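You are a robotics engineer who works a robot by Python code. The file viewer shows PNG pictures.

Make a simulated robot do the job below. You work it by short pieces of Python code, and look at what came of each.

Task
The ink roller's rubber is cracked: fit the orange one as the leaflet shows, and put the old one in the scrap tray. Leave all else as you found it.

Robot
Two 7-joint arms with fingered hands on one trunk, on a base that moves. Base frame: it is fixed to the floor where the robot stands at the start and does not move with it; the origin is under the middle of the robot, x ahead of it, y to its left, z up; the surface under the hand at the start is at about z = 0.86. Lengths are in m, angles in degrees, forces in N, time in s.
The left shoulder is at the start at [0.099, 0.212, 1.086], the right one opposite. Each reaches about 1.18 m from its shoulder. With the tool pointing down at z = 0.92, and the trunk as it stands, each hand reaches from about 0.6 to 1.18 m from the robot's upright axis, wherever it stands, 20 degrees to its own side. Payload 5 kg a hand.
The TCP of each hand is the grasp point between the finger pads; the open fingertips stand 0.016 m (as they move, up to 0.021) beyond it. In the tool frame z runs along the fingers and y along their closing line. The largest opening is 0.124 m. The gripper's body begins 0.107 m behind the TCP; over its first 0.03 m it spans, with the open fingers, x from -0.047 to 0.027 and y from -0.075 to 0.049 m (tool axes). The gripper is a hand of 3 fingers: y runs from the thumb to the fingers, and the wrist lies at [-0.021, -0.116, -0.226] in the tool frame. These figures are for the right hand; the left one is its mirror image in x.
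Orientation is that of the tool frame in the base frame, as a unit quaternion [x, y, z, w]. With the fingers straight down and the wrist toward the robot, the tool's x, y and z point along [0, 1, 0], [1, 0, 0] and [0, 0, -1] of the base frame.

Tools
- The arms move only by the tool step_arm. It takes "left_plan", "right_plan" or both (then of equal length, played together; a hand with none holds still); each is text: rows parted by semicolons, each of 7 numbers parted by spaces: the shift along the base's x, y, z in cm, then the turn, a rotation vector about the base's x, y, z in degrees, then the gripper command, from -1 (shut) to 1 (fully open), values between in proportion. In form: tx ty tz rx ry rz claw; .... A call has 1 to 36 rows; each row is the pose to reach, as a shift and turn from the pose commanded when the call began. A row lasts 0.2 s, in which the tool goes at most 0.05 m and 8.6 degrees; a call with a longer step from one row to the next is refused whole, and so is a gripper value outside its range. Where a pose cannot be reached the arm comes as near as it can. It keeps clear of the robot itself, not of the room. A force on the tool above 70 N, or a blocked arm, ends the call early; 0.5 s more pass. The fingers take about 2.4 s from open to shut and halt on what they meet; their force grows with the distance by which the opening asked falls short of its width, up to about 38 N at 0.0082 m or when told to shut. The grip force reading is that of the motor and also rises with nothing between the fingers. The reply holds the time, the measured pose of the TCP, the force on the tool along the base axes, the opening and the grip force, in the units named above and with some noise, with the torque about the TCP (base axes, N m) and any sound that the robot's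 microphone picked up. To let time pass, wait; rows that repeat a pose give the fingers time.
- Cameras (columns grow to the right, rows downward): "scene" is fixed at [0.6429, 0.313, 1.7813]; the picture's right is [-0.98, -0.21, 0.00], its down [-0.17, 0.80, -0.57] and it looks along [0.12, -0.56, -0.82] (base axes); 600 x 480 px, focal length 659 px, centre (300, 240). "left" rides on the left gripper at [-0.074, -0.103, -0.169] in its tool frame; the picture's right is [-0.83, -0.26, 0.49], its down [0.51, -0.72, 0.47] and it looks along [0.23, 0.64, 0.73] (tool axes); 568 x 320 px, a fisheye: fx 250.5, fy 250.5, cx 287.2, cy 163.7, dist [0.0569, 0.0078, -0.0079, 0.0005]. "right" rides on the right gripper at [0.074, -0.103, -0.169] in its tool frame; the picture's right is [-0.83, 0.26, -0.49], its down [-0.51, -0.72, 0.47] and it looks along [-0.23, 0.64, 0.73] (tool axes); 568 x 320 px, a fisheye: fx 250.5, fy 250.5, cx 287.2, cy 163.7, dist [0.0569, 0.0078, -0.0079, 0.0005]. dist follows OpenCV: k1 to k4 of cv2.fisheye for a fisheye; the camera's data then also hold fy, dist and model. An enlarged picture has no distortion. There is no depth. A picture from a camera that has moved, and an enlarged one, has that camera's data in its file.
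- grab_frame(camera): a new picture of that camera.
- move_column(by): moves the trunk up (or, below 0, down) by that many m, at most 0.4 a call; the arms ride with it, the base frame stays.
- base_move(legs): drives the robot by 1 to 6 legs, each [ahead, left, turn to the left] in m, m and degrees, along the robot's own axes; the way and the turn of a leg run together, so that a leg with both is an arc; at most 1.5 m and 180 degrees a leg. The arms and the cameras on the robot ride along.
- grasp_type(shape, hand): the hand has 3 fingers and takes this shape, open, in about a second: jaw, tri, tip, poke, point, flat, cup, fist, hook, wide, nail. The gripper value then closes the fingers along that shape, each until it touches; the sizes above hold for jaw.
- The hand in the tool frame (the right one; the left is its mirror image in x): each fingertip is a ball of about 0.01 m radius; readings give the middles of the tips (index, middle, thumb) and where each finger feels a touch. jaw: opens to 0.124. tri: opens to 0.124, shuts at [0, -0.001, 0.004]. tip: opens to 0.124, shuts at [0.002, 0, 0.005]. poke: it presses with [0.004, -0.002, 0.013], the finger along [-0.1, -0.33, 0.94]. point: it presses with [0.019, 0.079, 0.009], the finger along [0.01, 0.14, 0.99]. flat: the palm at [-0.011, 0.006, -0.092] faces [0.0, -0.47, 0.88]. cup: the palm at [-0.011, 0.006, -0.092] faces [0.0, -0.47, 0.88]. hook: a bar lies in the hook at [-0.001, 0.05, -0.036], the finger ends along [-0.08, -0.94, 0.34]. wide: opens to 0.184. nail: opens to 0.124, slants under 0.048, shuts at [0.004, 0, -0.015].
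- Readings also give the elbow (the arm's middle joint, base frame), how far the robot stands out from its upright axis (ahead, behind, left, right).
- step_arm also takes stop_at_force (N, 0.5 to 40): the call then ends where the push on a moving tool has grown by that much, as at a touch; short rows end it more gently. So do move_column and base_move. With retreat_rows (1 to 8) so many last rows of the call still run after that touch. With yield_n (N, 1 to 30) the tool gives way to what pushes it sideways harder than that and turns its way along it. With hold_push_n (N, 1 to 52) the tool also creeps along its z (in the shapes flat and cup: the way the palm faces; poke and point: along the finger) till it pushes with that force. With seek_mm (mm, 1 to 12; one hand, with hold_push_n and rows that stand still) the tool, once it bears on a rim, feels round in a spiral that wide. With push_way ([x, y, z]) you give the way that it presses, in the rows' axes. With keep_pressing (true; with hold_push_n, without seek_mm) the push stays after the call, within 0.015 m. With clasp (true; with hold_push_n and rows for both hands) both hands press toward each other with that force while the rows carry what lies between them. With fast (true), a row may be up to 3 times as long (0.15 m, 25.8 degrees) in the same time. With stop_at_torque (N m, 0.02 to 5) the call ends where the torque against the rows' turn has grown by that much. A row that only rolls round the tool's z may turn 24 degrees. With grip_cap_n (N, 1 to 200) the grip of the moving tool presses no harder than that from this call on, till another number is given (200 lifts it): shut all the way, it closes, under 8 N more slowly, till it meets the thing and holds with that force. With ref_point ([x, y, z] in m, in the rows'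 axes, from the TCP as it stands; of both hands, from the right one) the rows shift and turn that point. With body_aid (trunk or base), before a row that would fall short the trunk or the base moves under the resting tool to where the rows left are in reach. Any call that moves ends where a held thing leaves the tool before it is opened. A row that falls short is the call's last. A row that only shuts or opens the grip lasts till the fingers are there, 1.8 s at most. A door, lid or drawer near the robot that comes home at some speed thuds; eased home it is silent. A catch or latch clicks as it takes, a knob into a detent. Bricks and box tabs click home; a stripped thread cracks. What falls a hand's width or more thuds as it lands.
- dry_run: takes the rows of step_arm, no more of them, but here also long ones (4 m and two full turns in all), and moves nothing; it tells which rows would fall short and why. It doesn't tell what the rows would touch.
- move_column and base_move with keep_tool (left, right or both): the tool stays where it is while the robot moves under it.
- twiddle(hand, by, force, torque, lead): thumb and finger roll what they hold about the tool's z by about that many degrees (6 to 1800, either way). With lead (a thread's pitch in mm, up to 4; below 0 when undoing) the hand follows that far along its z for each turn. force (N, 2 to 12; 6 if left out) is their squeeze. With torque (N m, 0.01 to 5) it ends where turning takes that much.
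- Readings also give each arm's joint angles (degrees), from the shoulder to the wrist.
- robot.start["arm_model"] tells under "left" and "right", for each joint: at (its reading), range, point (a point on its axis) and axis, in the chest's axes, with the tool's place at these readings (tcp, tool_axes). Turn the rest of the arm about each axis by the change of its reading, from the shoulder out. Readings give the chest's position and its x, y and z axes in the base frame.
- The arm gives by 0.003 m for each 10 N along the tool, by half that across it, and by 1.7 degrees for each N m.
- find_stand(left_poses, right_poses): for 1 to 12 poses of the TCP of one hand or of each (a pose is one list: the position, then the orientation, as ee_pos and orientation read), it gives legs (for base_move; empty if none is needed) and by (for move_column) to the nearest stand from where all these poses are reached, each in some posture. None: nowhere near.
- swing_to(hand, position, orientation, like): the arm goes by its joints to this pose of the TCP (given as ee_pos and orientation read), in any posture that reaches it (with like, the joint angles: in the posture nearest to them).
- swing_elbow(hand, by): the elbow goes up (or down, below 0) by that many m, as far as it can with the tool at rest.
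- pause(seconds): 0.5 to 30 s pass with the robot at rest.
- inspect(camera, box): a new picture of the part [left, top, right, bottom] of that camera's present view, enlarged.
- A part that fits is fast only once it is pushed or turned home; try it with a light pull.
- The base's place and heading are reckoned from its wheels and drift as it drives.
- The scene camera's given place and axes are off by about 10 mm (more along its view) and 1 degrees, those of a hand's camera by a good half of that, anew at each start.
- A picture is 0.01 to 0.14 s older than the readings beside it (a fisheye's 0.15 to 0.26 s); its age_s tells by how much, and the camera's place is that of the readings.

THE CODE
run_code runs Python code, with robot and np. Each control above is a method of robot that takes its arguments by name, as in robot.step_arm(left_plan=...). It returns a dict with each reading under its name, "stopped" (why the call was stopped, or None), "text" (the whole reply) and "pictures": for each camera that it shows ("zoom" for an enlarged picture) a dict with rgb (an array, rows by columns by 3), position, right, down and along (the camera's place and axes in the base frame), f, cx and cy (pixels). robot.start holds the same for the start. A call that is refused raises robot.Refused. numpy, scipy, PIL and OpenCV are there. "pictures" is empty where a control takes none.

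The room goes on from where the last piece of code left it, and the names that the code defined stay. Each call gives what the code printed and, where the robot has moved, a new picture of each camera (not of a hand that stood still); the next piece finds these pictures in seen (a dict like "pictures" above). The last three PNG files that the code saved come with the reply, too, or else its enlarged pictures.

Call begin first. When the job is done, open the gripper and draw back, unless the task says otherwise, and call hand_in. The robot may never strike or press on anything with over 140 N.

Request:
begin()

```text
The code runs in /workdir/runs/start0.
t: 0.0
left_ee_pos: [0.6669, 0.2099, 1.1639]
left_orientation: [0.707, 0.707, 0.0, 0.001]
left_contact_force: [0.3, 0.2, -0.1]
left_moment: [-0.03, -0.03, 0.01]
left_gripper_width: 0.1236
left_grasp_force: 0.2
left_shape: jaw
left_fingertips: [[-0.0094, 0.0711, 0.0042], [0.016, 0.0712, 0.0047], [0.0003, -0.0718, 0.0017]]
left_joint angles: [122.5, 46.2, -42.0, 116.7, 71.3, -115.2, 54.7]
left_elbow: [0.4483, 0.5411, 1.0904]
right_ee_pos: [0.5766, -0.3612, 1.192]
right_orientation: [0.708, 0.706, 0.0, 0.001]
right_contact_force: [-0.7, 0.1, -1.1]
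right_moment: [0.01, 0.02, -0.01]
right_gripper_width: 0.1236
right_grasp_force: 0.0
right_shape: jaw
right_fingertips: [[0.0086, 0.0711, 0.0027], [-0.0159, 0.0709, 0.0052], [0.0003, -0.0721, 0.0024]]
right_joint angles: [116.9, 64.5, -27.7, 120.7, -97.0, 115.2, -135.7]
right_elbow: [0.3257, -0.6363, 1.0804]
trunk travel left (down, up): [-0.275, 0.288]
robot x, y, heading: [0.0019, 0.0021, 0.1]
stands out: [0.762, 0.297, 0.636, 0.732]
chest position: [0.0839, -0.0011, 1.0993]
chest axes: [[0.8074, 0.0, -0.59], [0.0, 1.0, 0.0], [0.59, 0.0, 0.8074]]
at 0 s; pictures: scene, right, left
```

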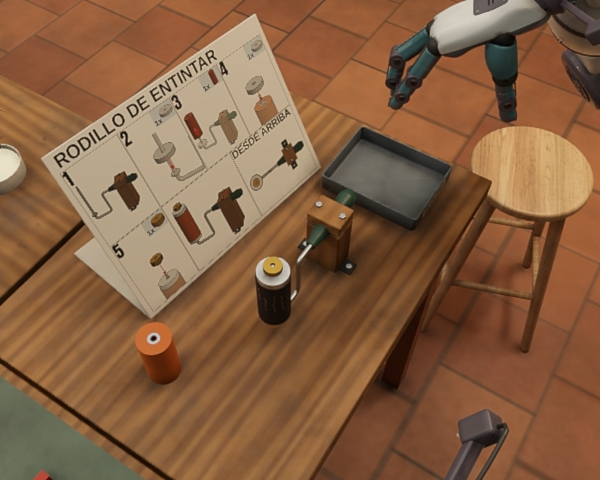

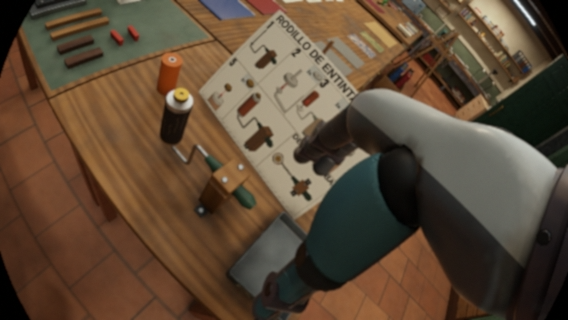

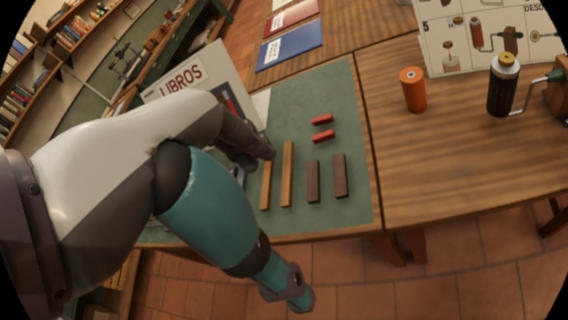

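```python
from PIL import Image
def save(p,name):
    Image.fromarray(np.asarray(p['rgb']).astype(np.uint8)).save(name)
r=robot.inspect(camera='scene',box=[30,0,330,320]); save(r['pictures']['zoom'],'a.png')
r=robot.inspect(camera='scene',box=[225,180,385,340]); save(r['pictures']['zoom'],'b.png')
r=robot.inspect(camera='scene',box=[120,310,200,390]); save(r['pictures']['zoom'],'c.png')
print(r['text'])
print(robot.start.keys())
print(robot.start['arm_model'])
```

```text
6.00 times; it has an f, cx and cy of its own
dict_keys(['stopped', 'text', 't', 'left_ee_pos', 'left_orientation', 'left_contact_force', 'left_moment', 'left_gripper_width', 'left_grasp_force', 'left_shape', 'left_fingertips', 'left_joint angles', 'left_elbow', 'right_ee_pos', 'right_orientation', 'right_contact_force', 'right_moment', 'right_gripper_width', 'right_grasp_force', 'right_shape', 'right_fingertips', 'right_joint angles', 'right_elbow', 'trunk travel left (down, up)', 'robot x, y, heading', 'stands out', 'chest position', 'chest axes', 'pictures', 'arm_model'])
{'left': {'at': [122.54, 46.23, -42.01, 116.7, 71.31, -115.17, 54.67], 'range': [[-66.0, 170.0], [-23.0, 147.0], [-147.0, 147.0], [2.0, 144.0], [-164.0, 164.0], [-115.0, 115.0], [-172.0, 172.0]], 'point': [[0.02, 0.1279, 0.0], [0.02, 0.2117, 0.0], [0.1037, 0.3154, 0.0534], [0.2993, 0.5406, 0.2098], [0.2821, 0.452, 0.3243], [0.2055, 0.2304, 0.5119], [0.2581, 0.2304, 0.496]], 'axis': [[0.0, -1.0, 0.0], [-0.5379, 0.0, 0.843], [-0.5832, -0.7221, -0.3721], [0.8123, -0.514, -0.2756], [0.255, 0.738, -0.6247], [-0.2366, -0.5788, -0.7804], [-0.957, 0.0, 0.2901]], 'slides': [False, False, False, False, False, False, False], 'tcp': [0.432, 0.209, 0.3981], 'tool_axes': [[-0.0001, 1.0, -0.0006], [0.8076, 0.0005, 0.5897], [0.5897, -0.0004, -0.8076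]]}, 'right': {'at': [116.93, 64.51, -27.67, 120.69, -97.03, 115.16, -135.68], 'range': [[-66.0, 170.0], [-23.0, 147.0], [-147.0, 147.0], [2.0, 144.0], [-164.0, 164.0], [-115.0, 115.0], [-172.0, 172.0]], 'point': [[0.02, -0.128, 0.0], [0.02, -0.2117, 0.0], [0.0751, -0.3413, 0.028], [0.2026, -0.6364, 0.1284], [0.1829, -0.5712, 0.2573], [0.117, -0.3813, 0.4804], [0.1697, -0.3813, 0.4645]], 'axis': [[0.0, -1.0, 0.0], [0.4528, 0.0, -0.8916], [0.3837, -0.9027, 0.1949], [-0.9231, -0.3811, 0.052], [-0.2194, 0.6326, 0.7428], [-0.2006, 0.7158, -0.6688], [0.9575, -0.0013, -0.2886]], 'slides': [False, False, False, False, False, False, False], 'tcp': [0.3438, -0.3602, 0.3669], 'tool_axes': [[0.0014, 1.0, 0.0001], [0.8067, -0.0012, 0.591], [0.591, -0.0007, -0.8067]]}}
at 0 s; pictures: a.png, b.png, c.png
```

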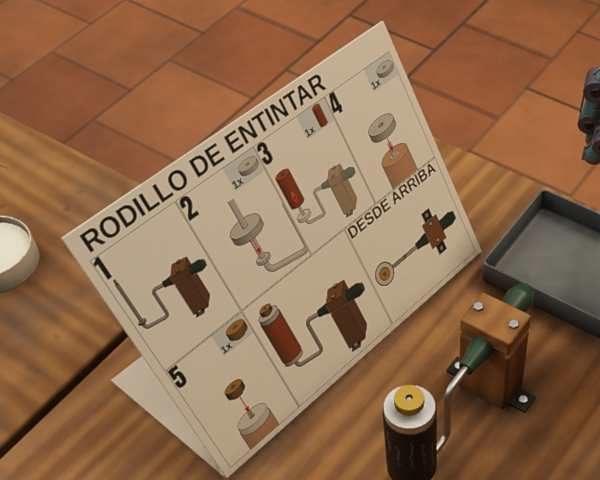

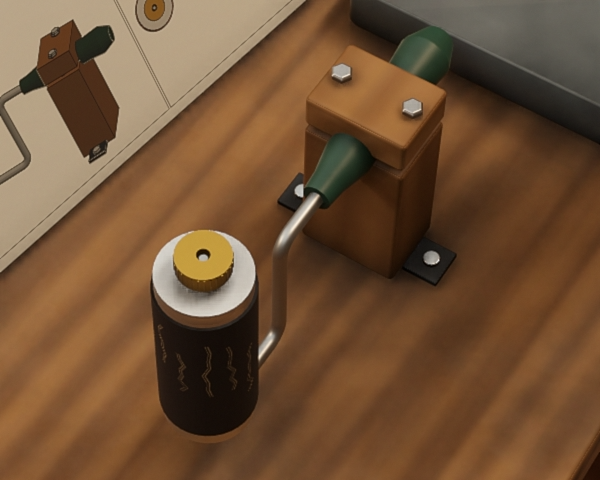

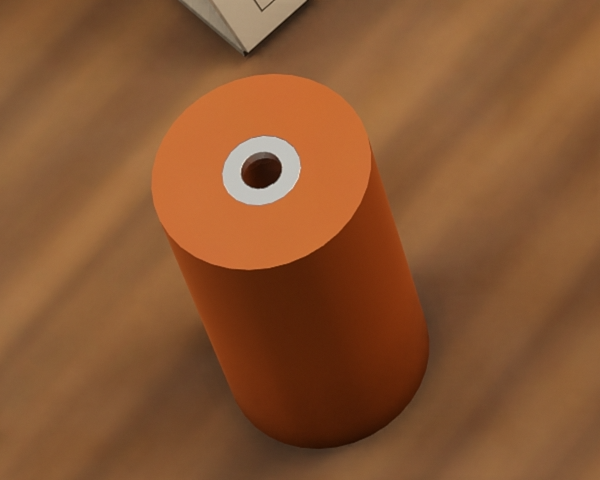

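```python
r=robot.inspect(camera='scene',box=[105,65,225,200]); save(r['pictures']['zoom'],'a.png')
r=robot.inspect(camera='scene',box=[195,25,315,185]); save(r['pictures']['zoom'],'b.png')
r=robot.inspect(camera='scene',box=[100,170,260,310]); save(r['pictures']['zoom'],'c.png')
```

```text
at 0 s; pictures: a.png, b.png, c.png
```

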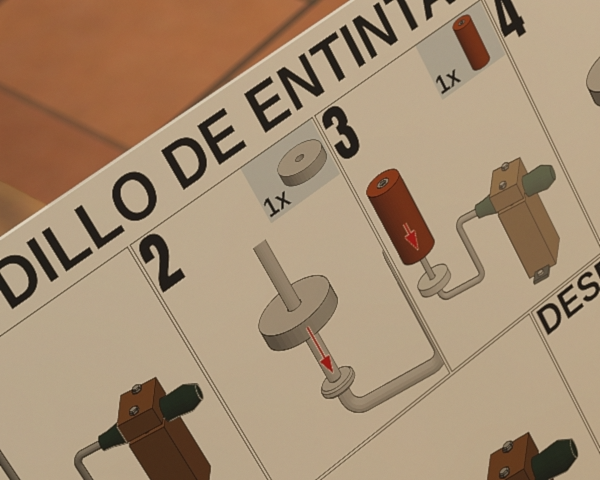

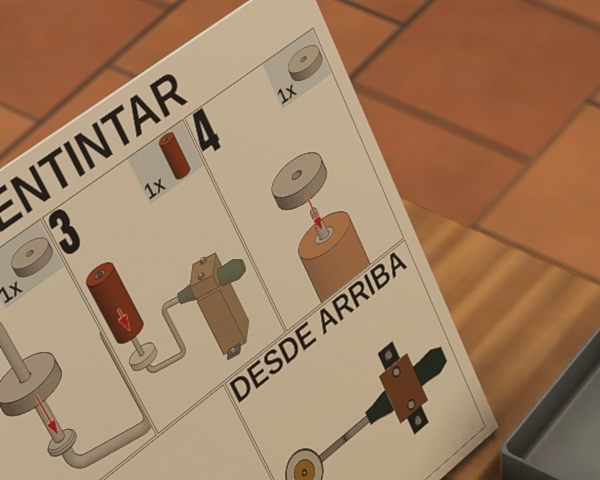

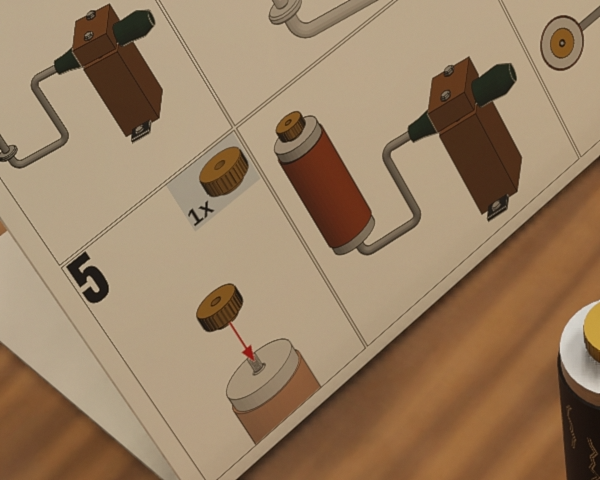

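```python
import cv2
from scipy.spatial.transform import Rotation as R
def ray(p,u,v):
    if p.get('dist') is not None and p.get('model'):
        K=np.array([[p['f'],0,p['cx']],[0,p.get('fy',p['f']),p['cy']],[0,0,1.]])
        x,y=cv2.fisheye.undistortPoints(np.array([[[u,v]]],float),K,np.array(p['dist'],float))[0,0]
    else:
        x=(u-p['cx'])/p['f'];y=(v-p['cy'])/p['f']
    d=np.array(p['right'])*x+np.array(p['down'])*y+np.array(p['along'])
    return np.array(p['position'],float),d/np.linalg.norm(d)
def proj(p,X):
    d=np.array(X,float)-np.array(p['position'])
    c=np.array([d@np.array(p['right']),d@np.array(p['down']),d@np.array(p['along'])])
    if p.get('dist') is not None and p.get('model'):
        K=np.array([[p['f'],0,p['cx']],[0,p.get('fy',p['f']),p['cy']],[0,0,1.]])
        return cv2.fisheye.distortPoints(np.array([[c[:2]/c[2]]]),K,np.array(p['dist'],float))[0,0]
    return np.array([p['cx']+p['f']*c[0]/c[2],p['cy']+p['f']*c[1]/c[2]])
def onz(p,u,v,z):
    o,d=ray(p,u,v); return o+d*(z-o[2])/d[2]
def tri(rays):
    A=np.zeros((3,3));b=np.zeros(3)
    for o,d in rays:
        M=np.eye(3)-np.outer(d,d);A+=M;b+=M@o
    X=np.linalg.solve(A,b)
    return X,[float(np.linalg.norm(np.cross(X-o,d))) for o,d in rays]
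np.set_printoptions(precision=4,suppress=True)
P0=robot.start['pictures']
for k,p in P0.items(): print(k,{a:b for a,b in p.items() if a!='rgb'})
zr=robot.inspect(camera='right',box=[130,40,280,230])['pictures']['zoom']; save(zr,'a.png')
zl=robot.inspect(camera='left',box=[390,30,568,150])['pictures']['zoom']; save(zl,'b.png')
print({a:b for a,b in zl.items() if a!='rgb'}, zl['rgb'].shape, zr['rgb'].shape)
print(tri([ray(P0['scene'],273,266),ray(P0['right'],181,94),ray(P0['left'],506,57)]))
print(tri([ray(P0['scene'],155,338),ray(P0['right'],172,58),ray(P0['left'],411,73)]))
```

```text
scene {'position': array([0.6429, 0.313 , 1.7813]), 'right': array([-0.9778, -0.2094,  0.    ]), 'down': array([-0.1714,  0.8005, -0.5743]), 'along': array([ 0.1203, -0.5616, -0.8186]), 'f': 659.4, 'cx': 300.0, 'cy': 240.0, 'age_s': 0.037}
right {'position': array([ 0.4747, -0.2869,  1.3601]), 'right': array([ 0.2598, -0.8305,  0.4927]), 'down': array([-0.7222, -0.5058, -0.4718]), 'along': array([ 0.6411, -0.2332, -0.7312]), 'f': 250.5, 'cx': 287.2, 'cy': 163.7, 'fy': 250.5, 'dist': array([ 0.0569,  0.0078, -0.0079,  0.0005]), 'model': 'fisheye', 'age_s': 0.235}
left {'position': array([0.5639, 0.1357, 1.3338]), 'right': array([-0.2621, -0.8307, -0.4913]), 'down': array([-0.7225,  0.5063, -0.4708]), 'along': array([ 0.6399,  0.2316, -0.7328]), 'f': 250.5, 'cx': 287.2, 'cy': 163.7, 'fy': 250.5, 'dist': array([ 0.0569,  0.0078, -0.0079,  0.0005]), 'model': 'fisheye', 'age_s': 0.177}
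{'position': array([0.5639, 0.1357, 1.3338]), 'right': array([-0.2621, -0.8307, -0.4913]), 'down': array([-0.7225,  0.5063, -0.4708]), 'along': array([ 0.6399,  0.2316, -0.7328]), 'f': 272.2, 'cx': -15.9, 'cy': 583.5, 'age_s': 0.177} (568, 568, 3) (568, 568, 3)
(array([ 0.7798, -0.1635,  1.0267]), [0.007625880153868078, 0.002361949901089522, 0.007613234158348247])
(array([ 0.9258, -0.0563,  0.9566]), [0.006882635294344731, 0.0010385881130712843, 0.007137267282069988])
at 0 s; pictures: a.png, b.png
```

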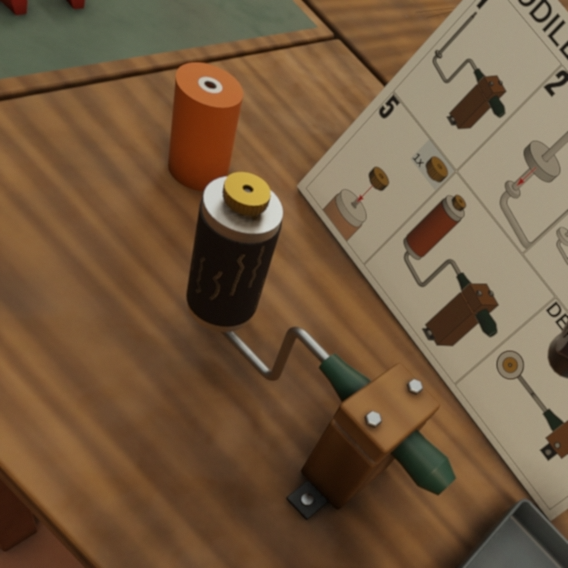

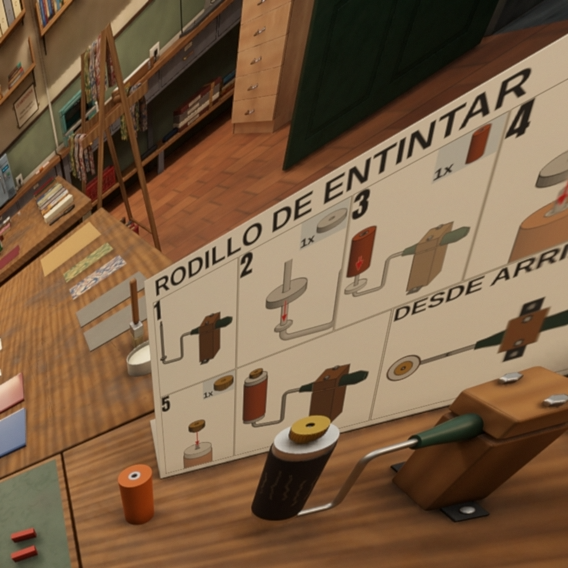

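```python
S=P0['scene']
for n,(u,v,z) in dict(leafBL=(150,318,.86),leafBR=(322,168,.86),leafback=(76,254,.86),tray1=(362,126,.885),tray2=(453,165,.885),tray3=(416,222,.885),tray4=(322,177,.885),tabc=(491,181,.86),tabe=(313,478,.86),bolt=(348,266,.865),orangebase=(165,368,.86)).items():
    print(n,onz(S,u,v,z))
print('leafTL',tri([ray(S,42,158),ray(P0['right'],279,9)]))
print('leafBL',tri([ray(S,150,318),ray(P0['right'],199,92),ray(P0['left'],430,78)]))
print('bolt',tri([ray(S,348,266),ray(P0['right'],201,210)]))
print('top bolt',tri([ray(S,343,216),ray(P0['right'],224,179)]))
```

```text
leafBL [ 0.978  -0.1227  0.86  ]
leafBR [ 0.7726 -0.4865  0.86  ]
leafback [ 1.1406 -0.2121  0.86  ]
tray1 [ 0.7152 -0.5838  0.885 ]
tray2 [ 0.5393 -0.5214  0.885 ]
tray3 [ 0.5904 -0.3794  0.885 ]
tray4 [ 0.765 -0.444  0.885]
tabc [ 0.4657 -0.5202  0.86  ]
tabe [0.6781 0.0644 0.86  ]
bolt [ 0.689  -0.2809  0.865 ]
orangebase [ 0.9274 -0.0469  0.86  ]
leafTL (array([ 1.109 , -0.2027,  1.1203]), [0.0028350653076641107, 0.0028350653076644238])
leafBL (array([ 0.9796, -0.1354,  0.8514]), [0.008180563225848996, 0.001503762506417913, 0.008809456521081914])
bolt (array([ 0.6911, -0.3039,  0.8298]), [0.0003305907305777325, 0.00033059073057763156])
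top bolt (array([ 0.709 , -0.3085,  0.9637]), [0.0022890941846281415, 0.0022890941846280388])
at 0 s; pictures: none, as the robot has not moved
```

```python
last=dict(robot.start)
grip={'left':1.0,'right':1.0}
def upd(r):
    for k,v in r.items():
        if k not in('pictures','text','stopped'): last[k]=v
    return r
def pose(h): return np.array(last[h+'_ee_pos'],float),R.from_quat(last[h+'_orientation'])
DOWN=R.from_matrix(np.array([[0,1,0],[1,0,0],[0,0,-1.]]).T)
def ori(yaw=0,tilt=0,roll=0):
    # yaw about base z; tilt>0 leans fingers forward (about the yawed y axis)
    return R.from_euler('z',yaw,degrees=True)*R.from_euler('y',-tilt,degrees=True)*R.from_euler('x',roll,degrees=True)*DOWN
def rows_to(h,pos=None,rot=None,g=None,step=0.03,astep=6,hold=0,n=None):
    p0,r0=pose(h)
    dp=np.zeros(3) if pos is None else np.array(pos,float)-p0
    rv=np.zeros(3) if rot is None else np.degrees((rot*r0.inv()).as_rotvec())
    if g is None: g=grip[h]
    if n is None: n=max(1,int(np.ceil(max(np.linalg.norm(dp)/step,np.linalg.norm(rv)/astep))))
    rows=[list(dp*100*(i+1)/n)+list(rv*(i+1)/n)+[g] for i in range(n)]
    rows+= [rows[-1]]*hold
    return rows
def txt(rows): return '; '.join(' '.join('%.4f'%x for x in r) for r in rows)
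def show(r,h):
    p,q=pose(h)
    print('t',last['t'],h,'pos',p,'rel',np.round((q*DOWN.inv()).as_euler('ZYX',degrees=True),1),'F',last[h+'_contact_force'],'M',last[h+'_moment'],'w',last[h+'_gripper_width'],'gf',last[h+'_grasp_force'],'stop',r.get('stopped'))
def go(h,pos=None,rot=None,g=None,step=0.03,astep=6,hold=0,quiet=False,n=None,**kw):
    rows=rows_to(h,pos,rot,g,step,astep,hold,n)
    if g is not None: grip[h]=g
    r=upd(robot.step_arm(**{h+'_plan':txt(rows)},**kw))
    if not quiet: show(r,h)
    return r
def rel(h,d,g=None,n=None,step=0.01,hold=0,rv=(0,0,0),quiet=False,**kw):
    d=np.array(d,float); rv=np.array(rv,float)
    if n is None: n=max(1,int(np.ceil(max(np.linalg.norm(d)/step,np.linalg.norm(rv)/6))))
    if g is None: g=grip[h]
    grip[h]=g
    rows=[list(d*100*(i+1)/n)+list(rv*(i+1)/n)+[g] for i in range(n)]
    rows+=[rows[-1]]*hold
    r=upd(robot.step_arm(**{h+'_plan':txt(rows)},**kw))
    if not quiet: show(r,h)
    return r
def dry(h,pos,rot):
    r=robot.dry_run(**{h+'_plan':txt(rows_to(h,pos,rot))}); return r['text']
for yaw in (0,30,60):
  for z in (1.16,1.03):
    print(yaw,z,dry('right',[0.78,-0.163,z],ori(yaw)))
print(dry('right',[0.926,-0.056,0.94],ori(30)))
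print(dry('right',[0.65,-0.48,0.94],ori(0)))
```

```text
0 1.16 every row is in reach
right fingertips at the last pose, as now bent (base frame): [[0.851, -0.153, 1.155], [0.851, -0.178, 1.154], [0.708, -0.162, 1.158]]
0 1.03 every row is in reach
right fingertips at the last pose, as now bent (base frame): [[0.851, -0.153, 1.025], [0.851, -0.178, 1.024], [0.708, -0.162, 1.028]]
30 1.16 every row is in reach
right fingertips at the last pose, as now bent (base frame): [[0.837, -0.119, 1.155], [0.85, -0.14, 1.154], [0.718, -0.198, 1.158]]
30 1.03 every row is in reach
right fingertips at the last pose, as now bent (base frame): [[0.837, -0.119, 1.025], [0.85, -0.14, 1.024], [0.718, -0.198, 1.028]]
60 1.16 right hand would fall short: row 9, 10, 11 (row 9: joint 7 at its end (1 is at the shoulder); short by 0.025 m and 5.0 degrees; another posture of the arm reaches the last pose; with body_aid the robot looks for a place from which the rows are in reach)
right fingertips at the last pose, as now bent (base frame): [[0.808, -0.096, 1.155], [0.83, -0.108, 1.154], [0.744, -0.224, 1.158]]
60 1.03 right hand would fall short: row 9, 10, 11 (row 9: joint 7 at its end (1 is at the shoulder); short by 0.03 m and 6.0 degrees; another posture of the arm reaches the last pose; with body_aid the robot looks for a place from which the rows are in reach)
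right fingertips at the last pose, as now bent (base frame): [[0.808, -0.096, 1.025], [0.83, -0.108, 1.024], [0.744, -0.224, 1.028]]
every row is in reach
right fingertips at the last pose, as now bent (base frame): [[0.983, -0.012, 0.935], [0.996, -0.033, 0.934], [0.864, -0.091, 0.938]]
every row is in reach
right fingertips at the last pose, as now bent (base frame): [[0.721, -0.47, 0.935], [0.721, -0.495, 0.934], [0.578, -0.479, 0.938]]
at 0 s; pictures: scene
```

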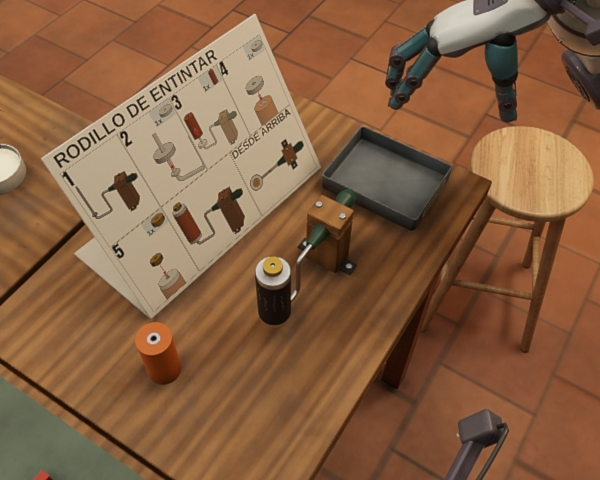

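```python
views={'right':[],'left':[]}
def snap(h,zooms=()):
    r=upd(robot.pause(seconds=0.5))
    p=robot.grab_frame(camera=h)['pictures'][h]
    v=dict(p=p,pos=pose(h)[0],rot=pose(h)[1],base=last['robot x, y, heading'])
    return v
poses=[([0.60,-0.30,1.17],ori(0)),([0.68,-0.25,1.12],ori(-15,10)),([0.72,-0.14,1.12],ori(0,0)),([0.70,-0.20,1.10],ori(25,15)),([0.66,-0.30,1.12],ori(35,20,10)),([0.76,-0.20,1.13],ori(20,0,-10)),([0.78,-0.163,1.10],ori(15,0))]
for i,(p,q) in enumerate(poses):
    print(robot.dry_run(right_plan=txt(rows_to('right',p,q)))['text'][:80])
    go('right',p,q)
    views['right'].append(snap('right'))
ims=[np.asarray(v['p']['rgb']) for v in views['right']]
ims.append(np.zeros_like(ims[0]))
Image.fromarray(np.vstack([np.hstack(ims[i:i+2]) for i in range(0,8,2)]).astype(np.uint8)).save('a.png')
```

```text
every row is in reach
right fingertips at the last pose, as now bent (base frame
t 1.1 right pos [ 0.5995 -0.2978  1.1688] rel [-0.1 -0.  -0.2] F [1.0, -0.3, -0.4] M [0.0, -0.04, -0.04] w 0.1236 gf 0.1 stop None
every row is in reach
right fingertips at the last pose, as now bent (base frame
t 3.0 right pos [ 0.6804 -0.2499  1.1218] rel [-14.9  -9.7  -0. ] F [0.4, -0.2, -0.2] M [0.0, 0.0, 0.04] w 0.1238 gf 0.1 stop None
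every row is in reach
right fingertips at the last pose, as now bent (base frame
t 5.4 right pos [ 0.7209 -0.1421  1.1177] rel [ 0.  -0.1 -0.1] F [-0.1, -0.5, -0.3] M [-0.03, 0.02, 0.01] w 0.1238 gf 0.0 stop None
every row is in reach
right fingertips at the last pose, as now bent (base frame
t 7.9 right pos [ 0.6978 -0.2008  1.1011] rel [ 25.  -15.1  -0. ] F [0.4, 0.0, 0.0] M [0.0, -0.01, -0.02] w 0.1238 gf 0.0 stop None
every row is in reach
right fingertips at the last pose, as now bent (base frame
t 10.5 right pos [ 0.6605 -0.2993  1.1217] rel [ 35.1 -20.   10. ] F [-0.7, -0.2, 1.0] M [0.01, 0.0, 0.02] w 0.1238 gf 0.1 stop None
every row is in reach
right fingertips at the last pose, as now bent (base frame
t 12.7 right pos [ 0.7595 -0.1997  1.1302] rel [19.5  0.4 -9.6] F [0.5, 0.1, 1.0] M [-0.02, 0.0, 0.0] w 0.1239 gf 0.0 stop None
every row is in reach
right fingertips at the last pose, as now bent (base frame
t 14.1 right pos [ 0.7795 -0.1615  1.0995] rel [15.3  0.1 -0.1] F [0.0, 0.1, 0.1] M [0.02, -0.01, 0.02] w 0.1239 gf 0.1 stop None
at 15 s; pictures: scene, right, a.png
```

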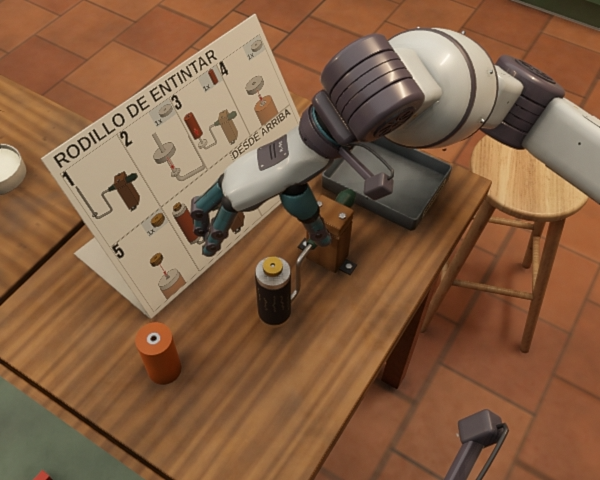

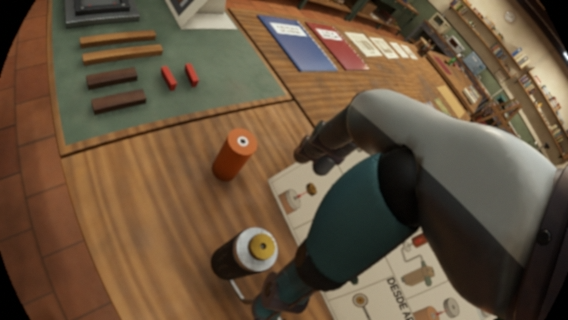

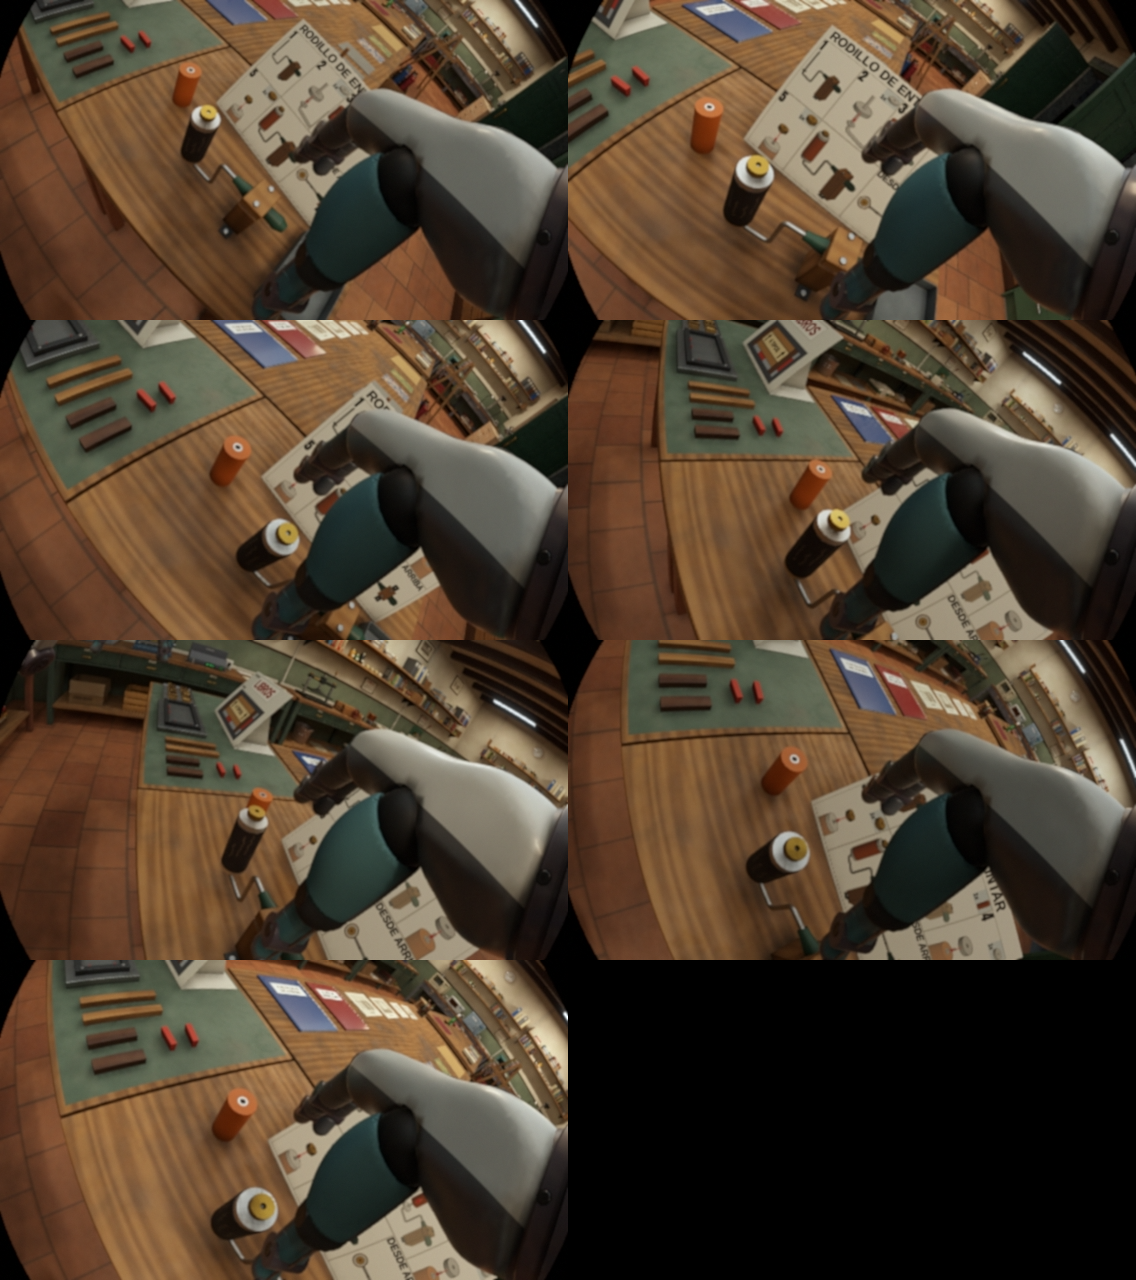

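```python
go('right',[0.62,-0.36,1.17],ori(0))
views['right'].append(snap('right'))
poses=[([0.70,0.10,1.12],ori(0)),([0.74,0.02,1.10],ori(-20,10)),([0.76,-0.06,1.11],ori(-10,0)),([0.72,-0.05,1.10],ori(-35,25)),([0.78,0.04,1.08],ori(-45,30,0)),([0.80,0.05,1.08],ori(-20,35,0)),([0.78,0.06,1.05],ori(-30,50))]
for i,(p,q) in enumerate(poses):
    t=robot.dry_run(left_plan=txt(rows_to('left',p,q)))['text']
    print(t[:150])
    if not t.startswith('every'): continue
    go('left',p,q)
    views['left'].append(snap('left'))
ims=[np.asarray(v['p']['rgb']) for v in views['left']]
while len(ims)<8: ims.append(np.zeros_like(ims[0]))
Image.fromarray(np.vstack([np.hstack(ims[i:i+2]) for i in range(0,8,2)]).astype(np.uint8)).save('a.png')
```

```text
t 17.1 right pos [ 0.6204 -0.3601  1.1715] rel [-0.1 -0.2 -0.1] F [-0.1, -1.0, 0.0] M [0.01, 0.08, 0.04] w 0.1239 gf 0.1 stop None
every row is in reach
left fingertips at the last pose, as now bent (base frame): [[0.77, 0.091, 1.116], [0.77, 0.116, 1.115], [0.627, 0.1, 1.118]]
t 19.2 left pos [0.6984 0.101  1.1188] rel [ 0.1 -0.1 -0.1] F [-0.3, 0.0, 0.8] M [-0.07, -0.01, -0.01] w 0.1238 gf 0.0 stop None
every row is in reach
left fingertips at the last pose, as now bent (base frame): [[0.804, -0.013, 1.109], [0.813, 0.011, 1.108], [0.675, 0.044, 1.087
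t 20.9 left pos [0.7419 0.0189 1.1012] rel [-19.8  -9.7   0.5] F [0.0, 0.5, -0.8] M [0.03, -0.03, 0.0] w 0.1238 gf 0.0 stop None
every row is in reach
left fingertips at the last pose, as now bent (base frame): [[0.828, -0.08, 1.106], [0.832, -0.056, 1.105], [0.688, -0.047, 1.10
t 22.5 left pos [ 0.7607 -0.061   1.1103] rel [-10.1   0.3  -0.2] F [0.6, 1.2, -0.7] M [0.04, 0.0, 0.0] w 0.1238 gf 0.1 stop None
every row is in reach
left fingertips at the last pose, as now bent (base frame): [[0.768, -0.093, 1.126], [0.783, -0.073, 1.125], [0.666, -0.011, 1.0
t 24.8 left pos [ 0.7198 -0.048   1.0992] rel [-34.8 -25.1  -0.1] F [1.0, 0.6, -0.1] M [-0.02, 0.0, -0.03] w 0.1238 gf 0.1 stop None
every row is in reach
left fingertips at the last pose, as now bent (base frame): [[0.818, -0.012, 1.112], [0.837, 0.005, 1.111], [0.736, 0.083, 1.042
t 26.6 left pos [0.7795 0.0391 1.0796] rel [-45.3 -30.    0.2] F [0.1, -0.3, -0.4] M [-0.02, 0.03, 0.05] w 0.1238 gf 0.0 stop None
every row is in reach
left fingertips at the last pose, as now bent (base frame): [[0.856, 0.02, 1.117], [0.865, 0.043, 1.117], [0.747, 0.069, 1.037]]
t 28.6 left pos [0.8023 0.049  1.0815] rel [-20.  -35.2  -0.1] F [0.7, -0.7, -0.7] M [0.02, 0.01, 0.0] w 0.1238 gf 0.1 stop None
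every row is in reach
left fingertips at the last pose, as now bent (base frame): [[0.817, 0.028, 1.1], [0.831, 0.049, 1.1], [0.741, 0.083, 0.992]]
t 30.4 left pos [0.7802 0.0594 1.0485] rel [-29.8 -50.1  -0.2] F [-0.7, 0.1, -0.3] M [0.01, -0.03, 0.0] w 0.1238 gf 0.0 stop None
at 31 s; pictures: scene, right, left, a.png
```

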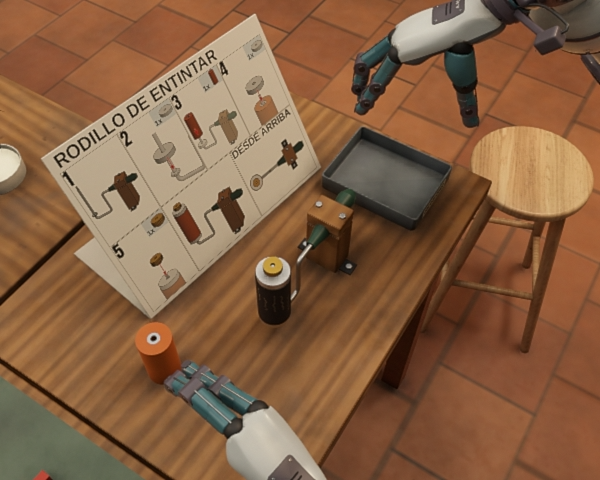

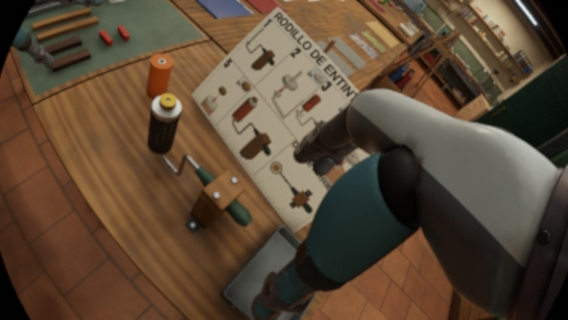

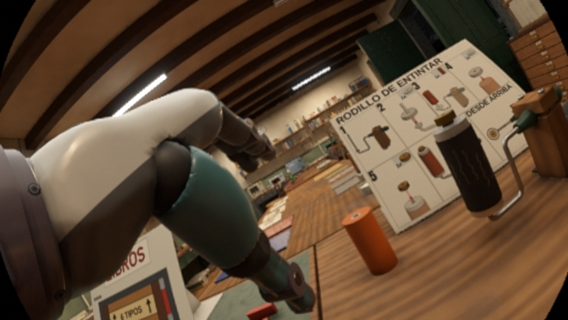

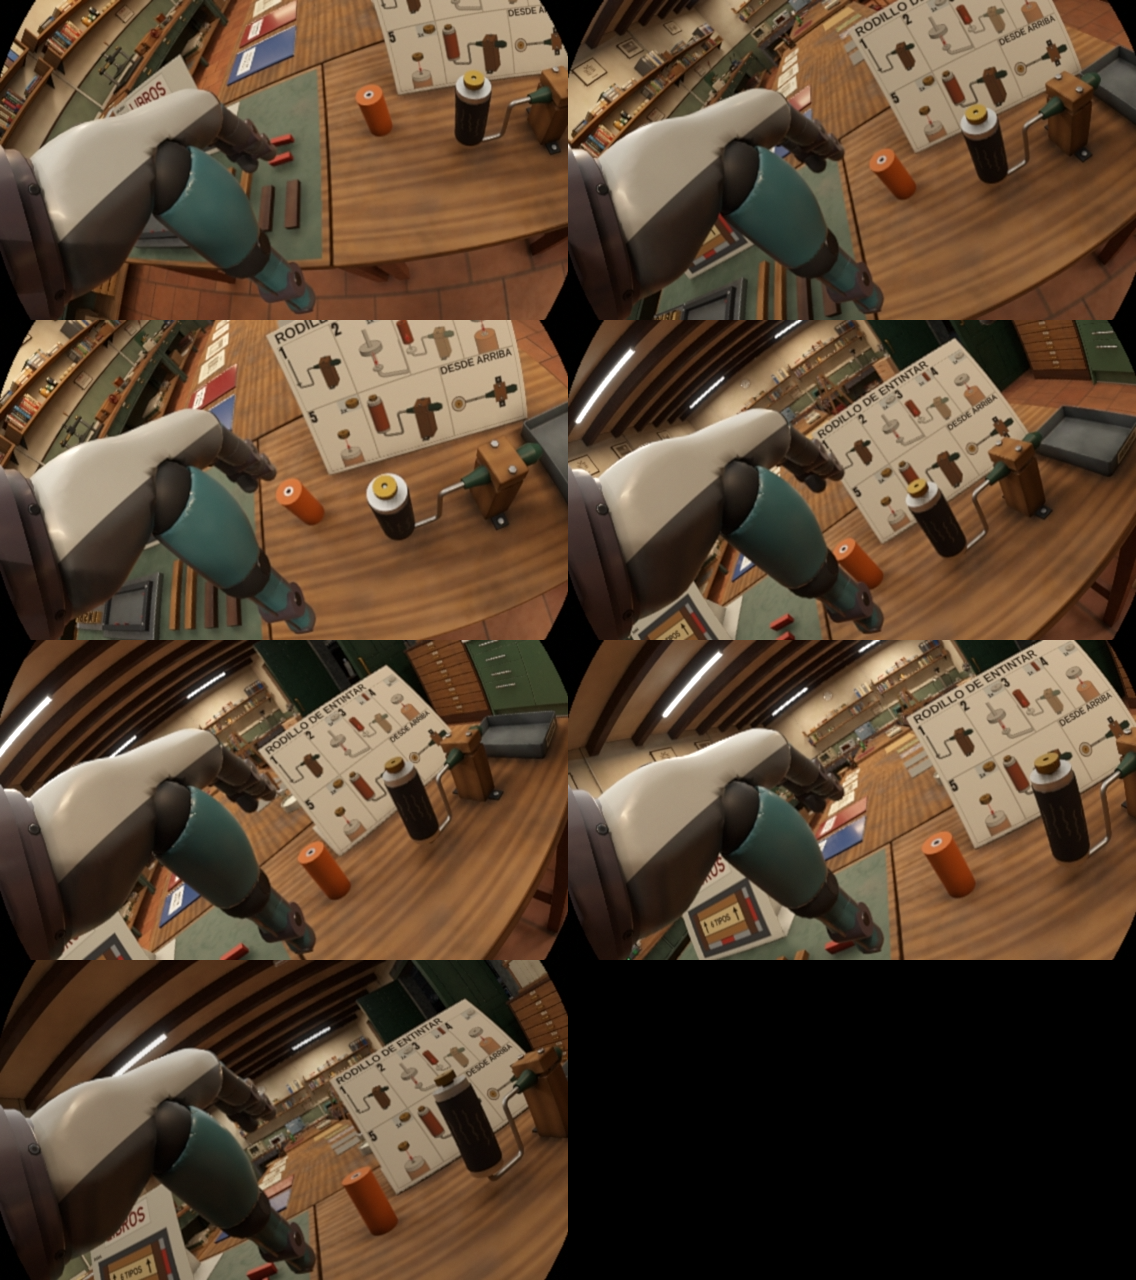

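```python
from scipy.optimize import least_squares
import time
allv=[('scene',P0['scene']),('right',P0['right']),('left',P0['left'])]+[('right',v['p']) for v in views['right']]+[('left',v['p']) for v in views['left']]
def handmask(cam):
    m=np.full((320,568),255,np.uint8)
    poly=np.array([[245,320],[250,285],[300,235],[325,185],[288,165],[295,135],[345,90],[390,82],[568,150],[568,320]])
    if cam=='left': poly=np.c_[570-poly[:,0],poly[:,1]]
    cv2.fillPoly(m,[poly.astype(np.int32)],0)
    yy,xx=np.mgrid[:320,:568]; m[np.hypot(xx-287,yy-164)>280]=0
    return m
sift=cv2.SIFT_create(contrastThreshold=0.02)
def normc(p,uv):
    uv=np.asarray(uv,float).reshape(-1,2)
    if p.get('model'):
        K=np.array([[p['f'],0,p['cx']],[0,p['fy'],p['cy']],[0,0,1.]])
        xy=cv2.fisheye.undistortPoints(uv[None],K,np.array(p['dist'],float))[0]
    else: xy=(uv-[p['cx'],p['cy']])/p['f']
    d=np.c_[xy,np.ones(len(xy))]; return d/np.linalg.norm(d,axis=1,keepdims=True)
def axes(p):
    M=np.c_[p['right'],p['down'],p['along']]; U,_,Vt=np.linalg.svd(M); return U@Vt
feats=[]
for cam,p in allv:
    g=cv2.cvtColor(np.asarray(p['rgb']).astype(np.uint8),cv2.COLOR_RGB2GRAY)
    g=cv2.resize(g,None,fx=2,fy=2,interpolation=cv2.INTER_CUBIC)
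    m=None if cam=='scene' else cv2.resize(handmask(cam),None,fx=2,fy=2,interpolation=cv2.INTER_NEAREST)
    k,d=sift.detectAndCompute(g,m)
    uv=(np.array([x.pt for x in k])-0.25+0.5)/2-0.5
    d=np.sqrt(d/d.sum(1,keepdims=True))
    feats.append((uv,d.astype(np.float32),normc(p,uv)))
bf=cv2.BFMatcher()
pairs=[]
for i in range(len(allv)):
  for j in range(i+1,len(allv)):
    mm=bf.knnMatch(feats[i][1],feats[j][1],k=2)
    mm=[(a.queryIdx,a.trainIdx) for a,b in mm if a.distance<0.75*b.distance]
    if not mm: continue
    a,b=np.array(mm).T
    di=feats[i][2][a]@axes(allv[i][1]).T; dj=feats[j][2][b]@axes(allv[j][1]).T
    t=np.array(allv[j][1]['position'])-allv[i][1]['position']
    n=np.cross(t,di); n/=np.linalg.norm(n,axis=1,keepdims=True)
    e=np.abs((n*dj).sum(1))
    ok=e<0.04
    pairs+= [(i,x,j,y) for x,y in zip(a[ok],b[ok])]
print(len(pairs))
import collections
print(collections.Counter((allv[i][0],allv[j][0]) for i,_,j,_ in pairs))
```

```text
18678
Counter({('left', 'left'): 6204, ('right', 'right'): 5537, ('right', 'left'): 5468, ('scene', 'left'): 756, ('left', 'right'): 422, ('scene', 'right'): 291})
at 31 s; pictures: none, as the robot has not moved
```

```python
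par={}
def find(x):
    while par.setdefault(x,x)!=x:
        par[x]=par[par[x]]; x=par[x]
    return x
for i,x,j,y in pairs: par[find((i,x))]=find((j,y))
tr=collections.defaultdict(list)
for k in list(par): tr[find(k)].append(k)
tracks=[t for t in tr.values() if len(t)>=3 and len(set(i for i,_ in t))==len(t)]
print(len(tracks))
cams=['scene','right','left']
ti=np.array([k for k,t in enumerate(tracks) for _ in t]); vi=np.array([i for t in tracks for i,_ in t]); dc=np.array([feats[i][2][x] for t in tracks for i,x in t])
A0=np.array([axes(p) for _,p in allv]); C0=np.array([p['position'] for _,p in allv]); ci=np.array([cams.index(c) for c,_ in allv])
fv=np.array([p['f'] for _,p in allv])
NV=len(allv)
def model(x,w):
    c=x[:18].reshape(3,6); e=x[18:].reshape(NV,6)
    A=A0@R.from_rotvec(c[ci,:3]+e[:,:3]).as_matrix(); C=C0+np.einsum('nij,nj->ni',A0,c[ci,3:]+e[:,3:])
    d=np.einsum('nij,nj->ni',A[vi],dc); o=C[vi]
    M=(np.eye(3)-d[:,:,None]*d[:,None,:])
    ww=w.copy()
    for it in range(2):
        Mw=M*ww[:,None,None]
        AA=np.zeros((len(tracks),3,3));bb=np.zeros((len(tracks),3))
        np.add.at(AA,ti,Mw);np.add.at(bb,ti,np.einsum('nij,nj->ni',Mw,o))
        X=np.linalg.solve(AA+1e-9*np.eye(3),bb[...,None])[...,0]
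        v=X[ti]-o; L=np.linalg.norm(v,axis=1); ww=w*(fv[vi]/250/np.maximum(L,0.1))**2
    res=np.cross(v/L[:,None],d)*fv[vi][:,None]
    return res,X,(v*d).sum(1)
x=np.zeros(18+6*NV); w=np.ones(len(ti))
prior=np.r_[[0.017]*3,[0.01]*3,[0.01]*3,[0.006]*3,[0.01]*3,[0.006]*3, np.tile([0.001]*3+[0.0004]*3,NV)]
for thr in (8,3,1.5,1.0):
    res,X,L=model(x,w); e=np.linalg.norm(res,axis=1)
    bad=np.zeros(len(tracks),bool); np.logical_or.at(bad,ti,(e>thr)|(L<0.12)|(L>2.0))
    ok=~bad[ti]
    f=lambda x: np.r_[model(x,w)[0][ok].ravel()/0.5,x/prior]
    s=least_squares(f,x,loss='soft_l1',x_scale=prior,max_nfev=6); x=s.x
    print(thr,(~bad).sum(),np.median(np.linalg.norm(model(x,w)[0][ok],axis=1)))
    print(np.c_[np.degrees(x[:18].reshape(3,6)[:,:3]),x[:18].reshape(3,6)[:,3:]*1000])
print(np.c_[np.degrees(x[18:].reshape(-1,6)[:,:3]),x[18:].reshape(-1,6)[:,3:]*1000])
CAL={c:x[:18].reshape(3,6)[i].copy() for i,c in enumerate(cams)}
```

```text
1476
8 854 0.2595381005182032
[[ 0.5595  0.6491 -0.2913  1.469  -2.831   6.6785]
 [-0.3244  0.062   0.3406 -2.5802 -1.6064  6.2119]
 [-0.0351 -0.2572  0.1009  9.2088  2.9074 -1.3116]]
3 834 0.19010005473363095
[[ 0.6033  0.8095 -0.4463 -1.9659 -2.5425  8.9206]
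 [-0.3998 -0.0514  0.1813 -1.0418 -3.2431  6.918 ]
 [-0.1796 -0.1697  0.0035  8.6017  1.0543 -0.4293]]
1.5 787 0.1793344667502026
[[ 0.6028  0.799  -0.434  -1.6601 -2.5039  8.697 ]
 [-0.3883 -0.0536  0.1868 -1.0534 -2.9637  6.688 ]
 [-0.1757 -0.1846  0.0025  8.7047  1.1313 -0.7407]]
1.0 725 0.16641643396898292
[[ 0.6293  0.8002 -0.3816 -1.5819 -1.9237  8.3737]
 [-0.3711 -0.0409  0.2159 -1.0857 -2.7699  6.5099]
 [-0.1318 -0.2095  0.0079  8.8866  1.4264 -1.047 ]]
[[ 0.0018  0.0021 -0.0012 -0.0025 -0.003   0.0103]
 [ 0.0734  0.0245 -0.0588 -0.0075  0.2027 -0.3339]
 [ 0.0674  0.0134  0.036   0.168  -0.1875  0.0024]
 [-0.0311  0.0148 -0.0094 -0.0287  0.3417  0.9796]
 [ 0.0244 -0.0307 -0.0431 -0.2755 -0.2895  0.0521]
 [-0.0115 -0.0424 -0.0131 -0.0029  0.0561 -0.357 ]
 [-0.0098  0.0027  0.0336 -0.1789 -0.1835  0.0304]
 [-0.0232  0.0369 -0.0047  0.0923  0.0112  0.1324]
 [ 0.0083 -0.0342  0.0412 -0.4288 -0.1445 -0.2593]
 [-0.104   0.0186  0.0602  0.7052 -0.4365  0.4075]
 [ 0.0589  0.0018  0.0003  0.3896  0.5052 -0.1073]
 [-0.0061  0.1249  0.033   0.6705 -0.0223  0.1252]
 [-0.0907  0.0203 -0.0154  0.6206  0.0629 -0.2767]
 [-0.0602  0.0533 -0.0299  0.3922  0.1527  0.0251]
 [ 0.0419 -0.0716  0.006  -0.4105 -0.0002  0.2012]
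 [ 0.0126 -0.0275 -0.0607 -0.4266 -0.1214  0.1464]
 [ 0.0162 -0.0109 -0.0062 -0.156  -0.0343 -0.6601]
 [-0.0108 -0.0729  0.0268 -0.9558  0.1543  0.1043]]
at 31 s; pictures: none, as the robot has not moved
```

```python
def fix(p,cam):
    q=dict(p); A=axes(p); c=CAL[cam]
    q['position']=np.array(p['position'])+A@c[3:]
    A=A@R.from_rotvec(c[:3]).as_matrix()
    q['right'],q['down'],q['along']=A.T
    return q
res,X,L=model(x,w)
good=~bad
Xg=X[good]
sel=(Xg[:,2]>0.8)&(Xg[:,2]<0.9)&(Xg[:,0]<1.0)&(Xg[:,1]<0.05)
print(np.sort(Xg[sel,2]))
# yellow nut top hole and orange hub
def blob(p,kind,near):
    im=np.asarray(p['rgb']).astype(np.uint8); hsv=cv2.cvtColor(im,cv2.COLOR_RGB2HSV)
    u,v=proj(p,near); return u,v
tiles=[]
FV=[fix(p,c) for c,p in allv]
def crop(p,X,half=16,sc=6):
    u,v=proj(p,X); u0,v0=int(round(u))-half,int(round(v))-half
    im=np.pad(np.asarray(p['rgb']).astype(np.uint8),((100,100),(100,100),(0,0)))[v0+100:v0+100+2*half,u0+100:u0+100+2*half]
    im=cv2.resize(im,None,fx=sc,fy=sc,interpolation=cv2.INTER_CUBIC).copy()
    cv2.drawMarker(im,(int((u-u0+.5)*sc),int((v-v0+.5)*sc)),(0,255,255),cv2.MARKER_CROSS,9,1)
    return im
N0,_=tri([ray(FV[0],273,266),ray(FV[1],181,94),ray(FV[2],506,57)]); print(N0,_)
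O0,_=tri([ray(FV[0],154,338),ray(FV[1],172,58),ray(FV[2],411,73)]); print(O0,_)
for nm,Pt in (('a.png',N0),('b.png',O0)):
    t=[crop(p,Pt) for p in FV]
    Image.fromarray(np.vstack([np.hstack(t[i:i+6]) for i in (0,6,12)])).save(nm)
```

```text
[0.8483 0.8516 0.8539 0.8541 0.8548 0.8549 0.8554 0.8569 0.857  0.8571
 0.8573 0.8577 0.8578 0.8584 0.8584 0.8585 0.8585 0.8585 0.8585 0.8586
 0.8586 0.8587 0.8589 0.859  0.8591 0.8591 0.8593 0.8593 0.8593 0.8595
 0.8596 0.8597 0.8597 0.8599 0.8599 0.8601 0.8601 0.8601 0.8602 0.8602
 0.8603 0.8603 0.8604 0.8608 0.8609 0.8611 0.8613 0.862  0.8623 0.8623
 0.8625 0.8629 0.8632 0.8632 0.8643 0.8655 0.8665 0.8665 0.8667 0.8674
 0.8691 0.8694 0.8711 0.8724 0.8727 0.8734 0.8734 0.8742 0.8757 0.8759
 0.8782 0.8785 0.8794 0.8818 0.8818 0.884  0.8863 0.8872 0.8926 0.8943
 0.8945 0.8983 0.8987 0.8988 0.8993]
[ 0.7725 -0.1689  1.0315] [0.0010249152050024139, 0.0005382346389420898, 0.0005608484133002999]
[ 0.9164 -0.0637  0.9612] [0.0011709858123414684, 0.0011050028159683863, 0.0003442807176565544]
at 31 s; pictures: a.png, b.png
```

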